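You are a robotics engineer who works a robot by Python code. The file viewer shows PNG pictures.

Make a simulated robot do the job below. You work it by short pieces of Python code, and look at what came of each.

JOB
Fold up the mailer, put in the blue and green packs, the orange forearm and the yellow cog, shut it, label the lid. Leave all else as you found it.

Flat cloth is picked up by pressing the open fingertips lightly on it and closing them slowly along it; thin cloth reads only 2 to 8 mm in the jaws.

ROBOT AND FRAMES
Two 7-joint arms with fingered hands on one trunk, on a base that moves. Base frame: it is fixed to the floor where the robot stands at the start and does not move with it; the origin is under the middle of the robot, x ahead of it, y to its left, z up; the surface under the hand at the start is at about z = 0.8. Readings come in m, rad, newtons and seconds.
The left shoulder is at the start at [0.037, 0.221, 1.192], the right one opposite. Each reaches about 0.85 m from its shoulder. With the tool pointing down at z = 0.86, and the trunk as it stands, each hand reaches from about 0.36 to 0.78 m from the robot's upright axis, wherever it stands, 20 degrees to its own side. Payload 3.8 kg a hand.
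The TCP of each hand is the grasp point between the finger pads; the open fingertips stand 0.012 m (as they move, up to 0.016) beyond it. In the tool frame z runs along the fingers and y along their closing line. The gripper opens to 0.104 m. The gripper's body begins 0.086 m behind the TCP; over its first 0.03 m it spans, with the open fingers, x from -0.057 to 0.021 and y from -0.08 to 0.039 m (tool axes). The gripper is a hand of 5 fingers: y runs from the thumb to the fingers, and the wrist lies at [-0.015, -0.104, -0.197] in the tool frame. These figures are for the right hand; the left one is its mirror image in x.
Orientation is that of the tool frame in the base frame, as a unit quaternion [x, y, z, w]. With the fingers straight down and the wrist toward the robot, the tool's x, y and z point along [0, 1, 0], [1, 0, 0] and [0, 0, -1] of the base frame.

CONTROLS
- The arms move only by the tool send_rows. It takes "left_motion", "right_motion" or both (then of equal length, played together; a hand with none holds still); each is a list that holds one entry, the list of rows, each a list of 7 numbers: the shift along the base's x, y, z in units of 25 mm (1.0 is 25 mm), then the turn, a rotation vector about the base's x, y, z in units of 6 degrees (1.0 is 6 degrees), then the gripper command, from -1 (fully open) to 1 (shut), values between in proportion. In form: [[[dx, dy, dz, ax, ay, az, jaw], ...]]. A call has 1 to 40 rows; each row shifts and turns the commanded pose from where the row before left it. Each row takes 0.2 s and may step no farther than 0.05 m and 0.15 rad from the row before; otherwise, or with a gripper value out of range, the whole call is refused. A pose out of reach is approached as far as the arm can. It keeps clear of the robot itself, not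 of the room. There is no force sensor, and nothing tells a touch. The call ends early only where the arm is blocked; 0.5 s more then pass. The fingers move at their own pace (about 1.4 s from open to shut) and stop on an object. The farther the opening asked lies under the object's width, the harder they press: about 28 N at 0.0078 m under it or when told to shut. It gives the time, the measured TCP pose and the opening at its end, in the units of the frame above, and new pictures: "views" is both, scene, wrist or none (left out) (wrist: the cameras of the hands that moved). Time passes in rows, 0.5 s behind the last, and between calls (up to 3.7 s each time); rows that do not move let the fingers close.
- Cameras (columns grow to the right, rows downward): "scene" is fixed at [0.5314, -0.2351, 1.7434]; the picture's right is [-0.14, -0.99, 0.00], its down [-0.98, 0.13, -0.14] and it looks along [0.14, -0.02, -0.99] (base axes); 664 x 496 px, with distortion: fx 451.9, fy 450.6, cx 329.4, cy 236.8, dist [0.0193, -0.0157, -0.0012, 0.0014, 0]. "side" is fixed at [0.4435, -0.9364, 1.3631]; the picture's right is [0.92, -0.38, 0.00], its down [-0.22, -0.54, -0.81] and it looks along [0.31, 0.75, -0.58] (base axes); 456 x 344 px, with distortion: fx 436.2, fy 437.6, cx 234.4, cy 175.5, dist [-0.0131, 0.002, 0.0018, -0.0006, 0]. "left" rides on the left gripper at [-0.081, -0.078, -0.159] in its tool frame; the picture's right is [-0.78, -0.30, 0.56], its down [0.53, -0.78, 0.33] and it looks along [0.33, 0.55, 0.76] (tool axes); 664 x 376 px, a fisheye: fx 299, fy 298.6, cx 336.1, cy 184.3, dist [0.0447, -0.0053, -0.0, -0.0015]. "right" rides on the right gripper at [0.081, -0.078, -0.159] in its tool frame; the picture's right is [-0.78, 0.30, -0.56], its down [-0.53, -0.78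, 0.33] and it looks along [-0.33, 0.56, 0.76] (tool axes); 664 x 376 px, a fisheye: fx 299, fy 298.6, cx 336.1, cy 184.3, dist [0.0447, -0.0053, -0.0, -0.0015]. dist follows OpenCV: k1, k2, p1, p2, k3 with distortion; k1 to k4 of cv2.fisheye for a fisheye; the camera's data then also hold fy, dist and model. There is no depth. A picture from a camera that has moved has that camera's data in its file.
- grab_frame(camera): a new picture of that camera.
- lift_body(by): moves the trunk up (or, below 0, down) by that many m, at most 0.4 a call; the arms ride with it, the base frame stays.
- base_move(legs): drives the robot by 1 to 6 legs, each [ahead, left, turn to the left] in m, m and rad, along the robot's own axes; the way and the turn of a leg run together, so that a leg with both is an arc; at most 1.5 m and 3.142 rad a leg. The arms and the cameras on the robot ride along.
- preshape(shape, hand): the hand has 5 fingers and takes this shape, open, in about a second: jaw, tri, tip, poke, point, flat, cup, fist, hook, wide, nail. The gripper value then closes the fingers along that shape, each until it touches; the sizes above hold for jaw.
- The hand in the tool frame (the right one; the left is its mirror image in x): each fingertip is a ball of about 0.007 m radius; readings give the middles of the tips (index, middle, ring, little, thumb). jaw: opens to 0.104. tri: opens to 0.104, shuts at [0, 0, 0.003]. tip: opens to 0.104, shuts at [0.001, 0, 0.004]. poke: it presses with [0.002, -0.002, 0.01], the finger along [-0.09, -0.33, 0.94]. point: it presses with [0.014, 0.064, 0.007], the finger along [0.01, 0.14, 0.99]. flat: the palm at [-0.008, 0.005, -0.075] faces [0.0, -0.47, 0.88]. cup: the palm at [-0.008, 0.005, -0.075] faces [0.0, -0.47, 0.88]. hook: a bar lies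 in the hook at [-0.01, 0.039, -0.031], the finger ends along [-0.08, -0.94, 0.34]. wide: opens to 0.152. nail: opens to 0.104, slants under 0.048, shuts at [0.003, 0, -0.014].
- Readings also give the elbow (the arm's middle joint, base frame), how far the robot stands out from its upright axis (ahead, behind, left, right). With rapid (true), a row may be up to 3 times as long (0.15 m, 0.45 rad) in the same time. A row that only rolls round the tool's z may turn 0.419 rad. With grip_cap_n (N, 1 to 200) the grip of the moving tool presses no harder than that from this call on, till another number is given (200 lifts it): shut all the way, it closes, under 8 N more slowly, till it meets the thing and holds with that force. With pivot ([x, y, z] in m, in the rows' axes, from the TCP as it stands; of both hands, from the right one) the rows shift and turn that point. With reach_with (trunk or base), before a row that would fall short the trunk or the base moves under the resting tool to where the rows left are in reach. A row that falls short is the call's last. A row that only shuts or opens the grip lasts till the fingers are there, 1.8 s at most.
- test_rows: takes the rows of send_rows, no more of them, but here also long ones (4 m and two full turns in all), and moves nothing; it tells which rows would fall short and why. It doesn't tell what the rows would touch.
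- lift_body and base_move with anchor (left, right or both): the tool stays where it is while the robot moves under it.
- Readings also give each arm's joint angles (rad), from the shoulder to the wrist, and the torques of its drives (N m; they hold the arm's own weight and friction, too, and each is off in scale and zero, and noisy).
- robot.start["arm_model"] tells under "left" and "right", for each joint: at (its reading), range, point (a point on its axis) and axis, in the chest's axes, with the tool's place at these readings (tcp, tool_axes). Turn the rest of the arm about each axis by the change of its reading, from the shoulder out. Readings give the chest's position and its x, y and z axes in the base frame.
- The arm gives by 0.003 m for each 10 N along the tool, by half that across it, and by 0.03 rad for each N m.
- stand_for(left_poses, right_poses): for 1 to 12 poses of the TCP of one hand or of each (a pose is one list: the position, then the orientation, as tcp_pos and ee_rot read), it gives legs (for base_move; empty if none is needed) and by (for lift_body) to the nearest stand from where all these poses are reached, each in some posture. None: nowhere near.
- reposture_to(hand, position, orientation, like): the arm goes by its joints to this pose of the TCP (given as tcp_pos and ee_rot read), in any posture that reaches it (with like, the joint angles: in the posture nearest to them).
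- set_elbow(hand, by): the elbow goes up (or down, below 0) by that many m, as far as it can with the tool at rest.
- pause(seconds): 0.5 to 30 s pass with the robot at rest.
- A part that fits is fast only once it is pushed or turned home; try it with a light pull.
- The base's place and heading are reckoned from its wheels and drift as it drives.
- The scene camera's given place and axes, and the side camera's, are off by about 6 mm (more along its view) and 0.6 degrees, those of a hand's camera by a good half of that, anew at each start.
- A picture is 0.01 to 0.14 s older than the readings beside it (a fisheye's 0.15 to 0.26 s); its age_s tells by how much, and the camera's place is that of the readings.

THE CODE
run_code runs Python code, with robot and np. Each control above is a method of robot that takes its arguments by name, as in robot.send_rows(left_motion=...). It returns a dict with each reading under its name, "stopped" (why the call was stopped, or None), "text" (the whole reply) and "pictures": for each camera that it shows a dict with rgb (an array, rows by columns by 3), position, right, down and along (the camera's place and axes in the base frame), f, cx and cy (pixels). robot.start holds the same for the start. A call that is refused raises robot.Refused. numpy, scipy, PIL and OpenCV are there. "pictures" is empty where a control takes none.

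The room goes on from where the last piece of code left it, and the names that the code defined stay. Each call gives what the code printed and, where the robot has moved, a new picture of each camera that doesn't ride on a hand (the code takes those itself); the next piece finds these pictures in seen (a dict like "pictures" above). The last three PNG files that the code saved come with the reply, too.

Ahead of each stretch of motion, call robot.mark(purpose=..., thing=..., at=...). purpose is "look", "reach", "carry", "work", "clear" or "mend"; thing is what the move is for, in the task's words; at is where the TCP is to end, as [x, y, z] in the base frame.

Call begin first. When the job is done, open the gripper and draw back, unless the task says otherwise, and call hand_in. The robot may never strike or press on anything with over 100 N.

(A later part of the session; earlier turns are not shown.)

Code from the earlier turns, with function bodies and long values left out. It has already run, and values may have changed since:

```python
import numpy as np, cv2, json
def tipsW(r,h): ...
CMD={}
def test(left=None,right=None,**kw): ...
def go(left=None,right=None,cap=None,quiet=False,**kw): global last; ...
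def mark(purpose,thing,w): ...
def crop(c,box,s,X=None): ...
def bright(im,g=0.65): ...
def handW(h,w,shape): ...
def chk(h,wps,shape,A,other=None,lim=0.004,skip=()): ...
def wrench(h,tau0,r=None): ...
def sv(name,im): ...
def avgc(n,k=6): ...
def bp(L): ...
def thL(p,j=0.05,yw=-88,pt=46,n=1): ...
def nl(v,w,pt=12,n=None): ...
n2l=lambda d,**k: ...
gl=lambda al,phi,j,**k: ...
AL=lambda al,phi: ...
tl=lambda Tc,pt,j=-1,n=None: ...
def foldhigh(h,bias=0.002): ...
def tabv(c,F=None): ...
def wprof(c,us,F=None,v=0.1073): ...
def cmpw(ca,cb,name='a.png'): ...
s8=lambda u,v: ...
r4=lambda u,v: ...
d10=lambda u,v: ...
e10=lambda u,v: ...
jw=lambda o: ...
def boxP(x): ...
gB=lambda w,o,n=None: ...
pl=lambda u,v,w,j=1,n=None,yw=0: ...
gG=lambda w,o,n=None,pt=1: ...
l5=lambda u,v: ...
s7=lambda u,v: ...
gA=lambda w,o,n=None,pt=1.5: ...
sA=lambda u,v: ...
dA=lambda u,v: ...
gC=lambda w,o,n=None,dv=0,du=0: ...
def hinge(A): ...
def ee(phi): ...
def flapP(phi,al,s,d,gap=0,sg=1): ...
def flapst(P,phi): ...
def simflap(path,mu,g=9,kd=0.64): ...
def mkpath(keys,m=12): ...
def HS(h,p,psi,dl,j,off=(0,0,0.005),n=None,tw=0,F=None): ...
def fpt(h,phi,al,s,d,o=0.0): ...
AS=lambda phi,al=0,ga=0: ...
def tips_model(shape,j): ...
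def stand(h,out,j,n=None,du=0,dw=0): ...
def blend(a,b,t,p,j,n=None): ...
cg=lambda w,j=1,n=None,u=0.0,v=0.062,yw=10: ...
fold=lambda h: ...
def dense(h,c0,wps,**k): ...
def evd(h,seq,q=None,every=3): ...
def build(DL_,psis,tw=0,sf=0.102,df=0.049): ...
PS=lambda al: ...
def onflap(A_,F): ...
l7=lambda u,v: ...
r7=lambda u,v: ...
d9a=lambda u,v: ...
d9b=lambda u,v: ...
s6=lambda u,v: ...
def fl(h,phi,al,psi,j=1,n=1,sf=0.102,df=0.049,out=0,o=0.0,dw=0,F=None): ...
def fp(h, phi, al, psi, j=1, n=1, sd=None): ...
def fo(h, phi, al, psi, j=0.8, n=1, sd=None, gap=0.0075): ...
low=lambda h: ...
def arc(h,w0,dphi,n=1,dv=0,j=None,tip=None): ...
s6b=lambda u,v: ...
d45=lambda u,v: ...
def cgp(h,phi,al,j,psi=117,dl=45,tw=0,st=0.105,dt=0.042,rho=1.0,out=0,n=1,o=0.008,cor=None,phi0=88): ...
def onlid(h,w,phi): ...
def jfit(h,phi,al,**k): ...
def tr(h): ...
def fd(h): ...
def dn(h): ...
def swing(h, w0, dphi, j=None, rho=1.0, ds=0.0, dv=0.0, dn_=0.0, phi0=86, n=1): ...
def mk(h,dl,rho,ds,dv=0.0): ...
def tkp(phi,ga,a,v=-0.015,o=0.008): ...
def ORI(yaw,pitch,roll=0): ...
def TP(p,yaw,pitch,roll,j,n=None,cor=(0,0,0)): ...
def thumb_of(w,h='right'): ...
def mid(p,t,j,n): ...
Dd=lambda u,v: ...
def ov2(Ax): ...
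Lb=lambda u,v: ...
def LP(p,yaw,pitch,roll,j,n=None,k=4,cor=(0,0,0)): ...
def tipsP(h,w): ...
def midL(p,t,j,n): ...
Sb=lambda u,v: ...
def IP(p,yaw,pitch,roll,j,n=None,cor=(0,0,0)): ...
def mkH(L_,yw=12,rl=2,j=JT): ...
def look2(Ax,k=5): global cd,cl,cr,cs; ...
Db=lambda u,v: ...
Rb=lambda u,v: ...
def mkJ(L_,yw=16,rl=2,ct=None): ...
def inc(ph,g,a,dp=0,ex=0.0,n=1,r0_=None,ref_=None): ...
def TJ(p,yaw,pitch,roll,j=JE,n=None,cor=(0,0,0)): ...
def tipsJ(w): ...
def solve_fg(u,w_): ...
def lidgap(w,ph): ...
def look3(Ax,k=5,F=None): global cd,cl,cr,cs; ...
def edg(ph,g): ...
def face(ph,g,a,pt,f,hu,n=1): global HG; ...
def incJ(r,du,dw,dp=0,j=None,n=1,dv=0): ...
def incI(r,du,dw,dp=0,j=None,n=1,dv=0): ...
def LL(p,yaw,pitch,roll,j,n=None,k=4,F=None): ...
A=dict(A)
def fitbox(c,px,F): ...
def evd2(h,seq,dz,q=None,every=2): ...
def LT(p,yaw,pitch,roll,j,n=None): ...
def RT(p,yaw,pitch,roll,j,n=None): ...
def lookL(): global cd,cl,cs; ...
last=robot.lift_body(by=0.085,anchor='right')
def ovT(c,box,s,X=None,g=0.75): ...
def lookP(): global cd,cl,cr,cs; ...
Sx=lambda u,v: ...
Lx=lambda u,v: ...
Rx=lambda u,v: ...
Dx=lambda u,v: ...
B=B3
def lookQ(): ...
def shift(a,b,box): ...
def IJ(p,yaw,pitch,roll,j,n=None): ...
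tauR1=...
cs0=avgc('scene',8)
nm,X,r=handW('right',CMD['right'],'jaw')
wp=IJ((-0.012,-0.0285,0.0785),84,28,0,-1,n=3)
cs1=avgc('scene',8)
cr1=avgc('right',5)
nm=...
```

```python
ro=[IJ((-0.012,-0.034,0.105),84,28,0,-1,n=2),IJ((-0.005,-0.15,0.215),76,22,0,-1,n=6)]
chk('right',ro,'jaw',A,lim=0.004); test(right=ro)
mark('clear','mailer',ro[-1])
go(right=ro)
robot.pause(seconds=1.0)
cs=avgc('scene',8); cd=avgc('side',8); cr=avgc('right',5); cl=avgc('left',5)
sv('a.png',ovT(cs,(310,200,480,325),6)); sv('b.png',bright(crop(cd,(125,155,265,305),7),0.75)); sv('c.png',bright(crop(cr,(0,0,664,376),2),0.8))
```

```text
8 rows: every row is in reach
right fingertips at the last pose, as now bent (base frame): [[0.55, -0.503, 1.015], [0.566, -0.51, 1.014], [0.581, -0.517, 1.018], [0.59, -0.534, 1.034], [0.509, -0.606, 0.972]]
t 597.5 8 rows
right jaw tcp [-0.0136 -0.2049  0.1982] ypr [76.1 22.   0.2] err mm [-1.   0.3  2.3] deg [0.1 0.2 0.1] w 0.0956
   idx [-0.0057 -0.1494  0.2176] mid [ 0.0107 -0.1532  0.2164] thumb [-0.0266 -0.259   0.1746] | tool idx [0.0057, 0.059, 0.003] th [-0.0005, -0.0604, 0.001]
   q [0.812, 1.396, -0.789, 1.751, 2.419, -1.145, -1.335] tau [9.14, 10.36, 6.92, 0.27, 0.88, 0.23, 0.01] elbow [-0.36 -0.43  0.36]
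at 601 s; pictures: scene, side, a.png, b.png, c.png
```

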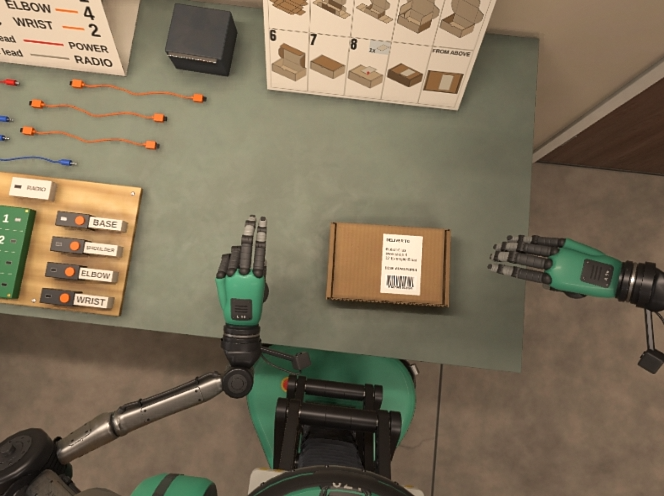

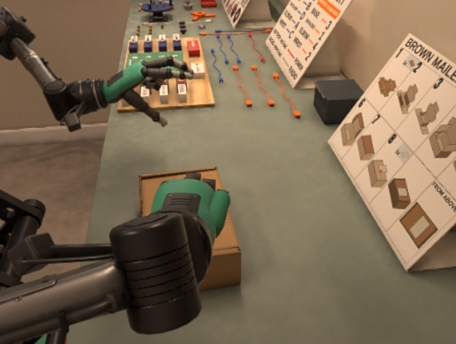

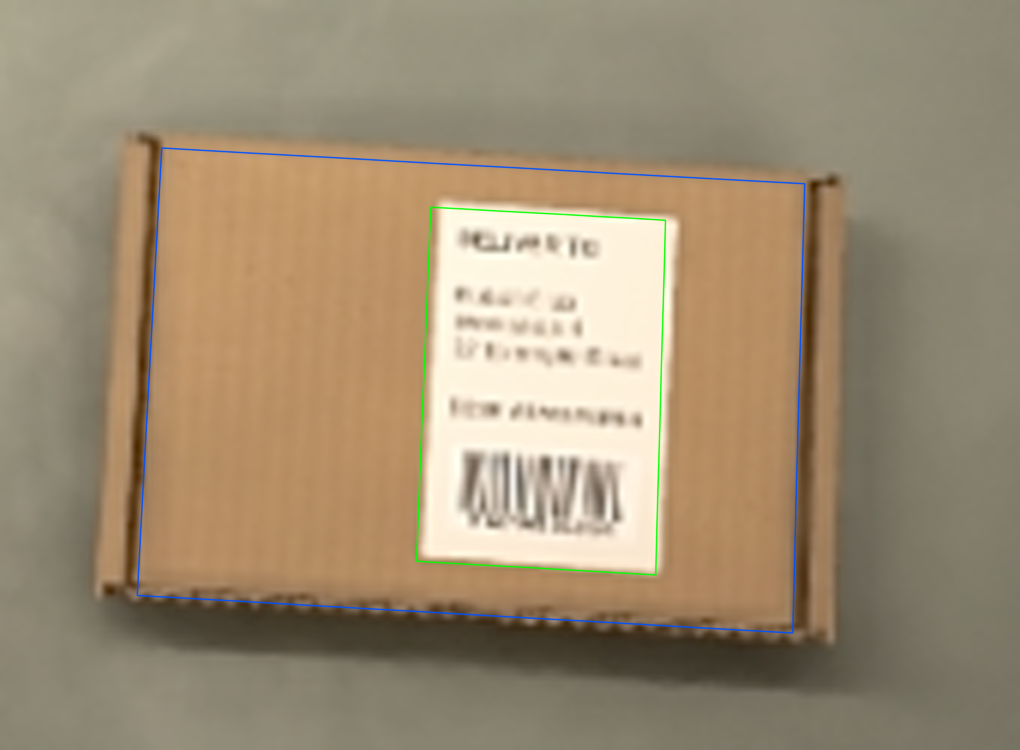

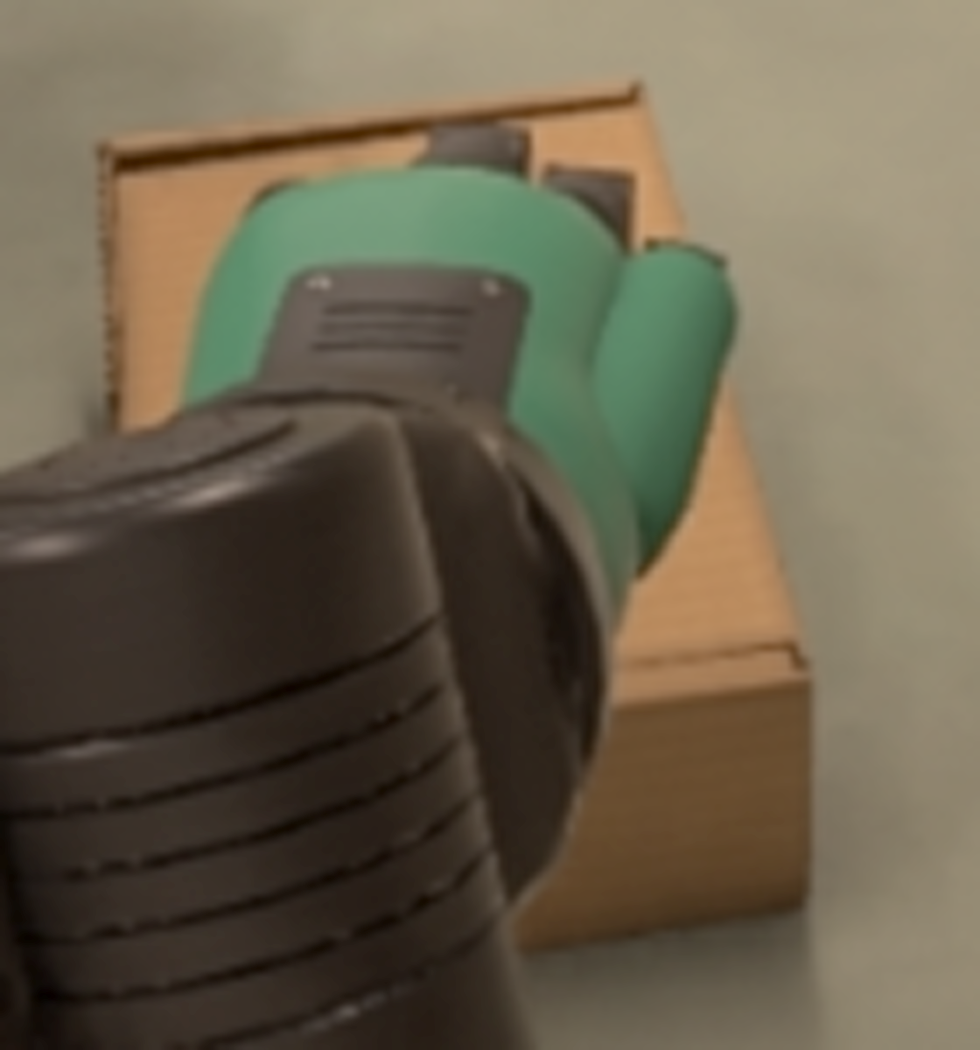

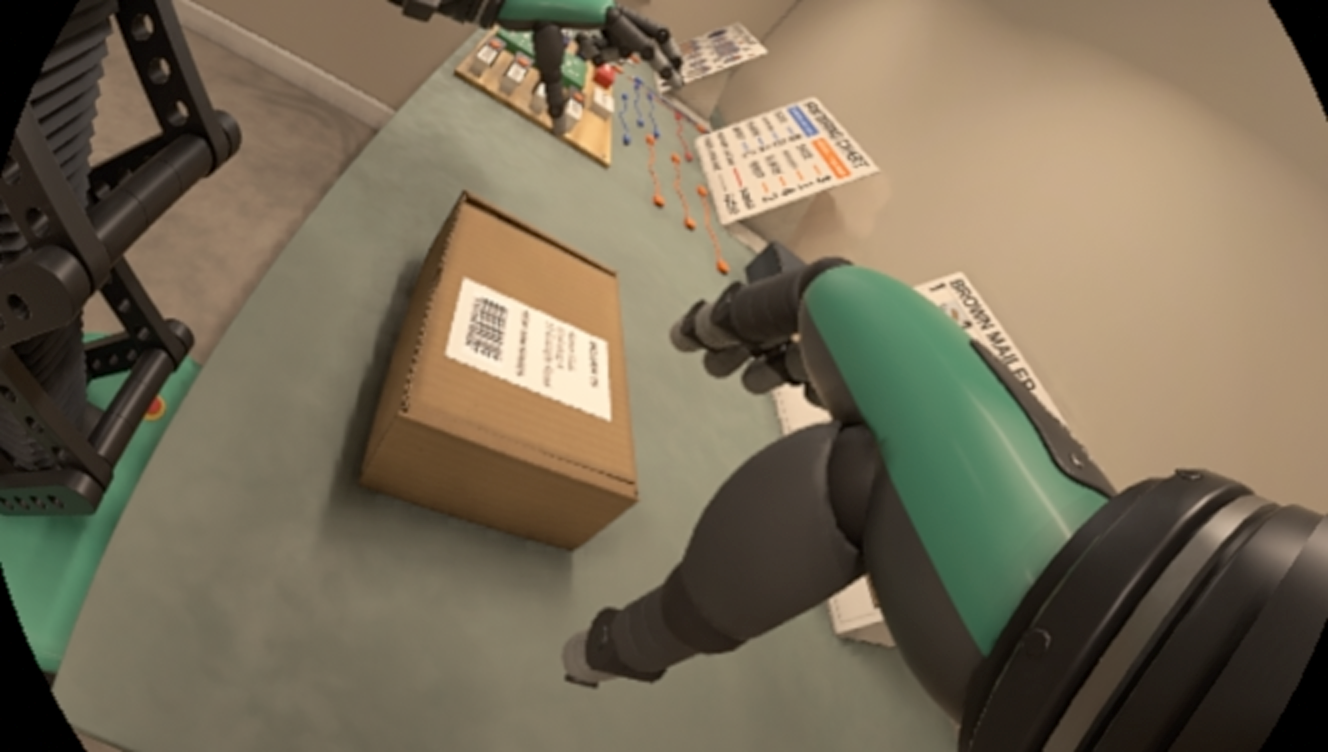

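```python
s0=dict(rgb=np.asarray(robot.start['pictures']['scene']['rgb']))
for nm,bx in dict(dispenser=(205,45,238,78),cable1=(68,74,208,106),cable2=(26,98,170,124),cable3=(18,126,162,152),board=(2,172,100,300),sheet=(270,10,470,100),chart=(2,2,115,70)).items():
    try: print(nm,shift(s0,cs,bx))
    except Exception as e: print(nm,'n/a')
sv('a.png',np.concatenate([s0['rgb'],cs['rgb']],1))
```

```text
dispenser [ 1.9  -8.79]
cable1 [-0.02 -0.01]
cable2 [-0.01  0.01]
cable3 [-0.01 -0.02]
board [-0. -0.]
sheet [-0.  0.]
chart [-0.  0.]
at 601 s; pictures: a.png
```

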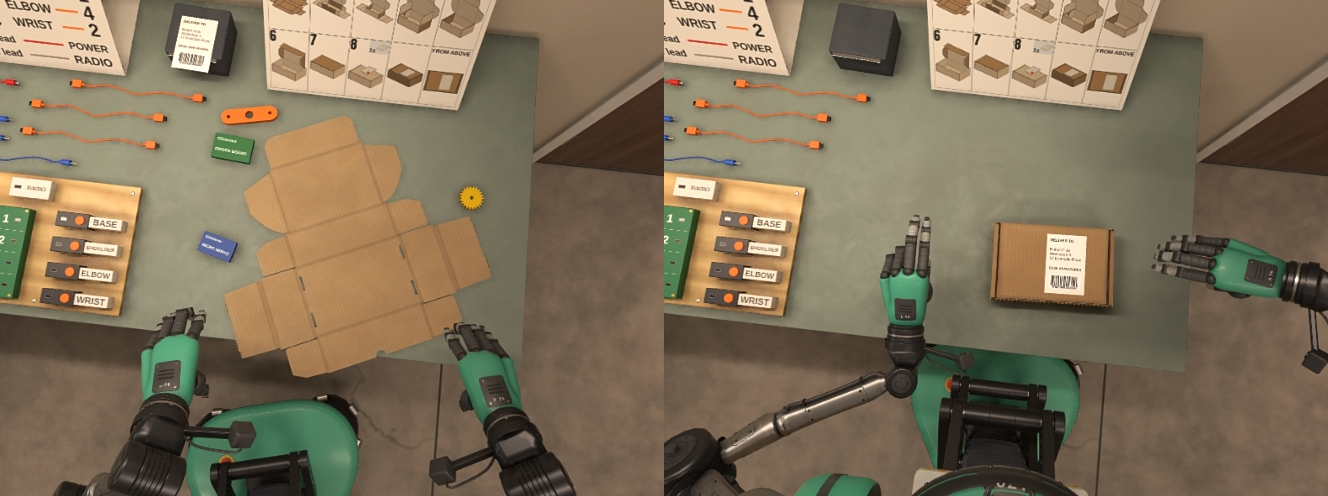

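Request:
hand_in()

```text
Handed in.
```

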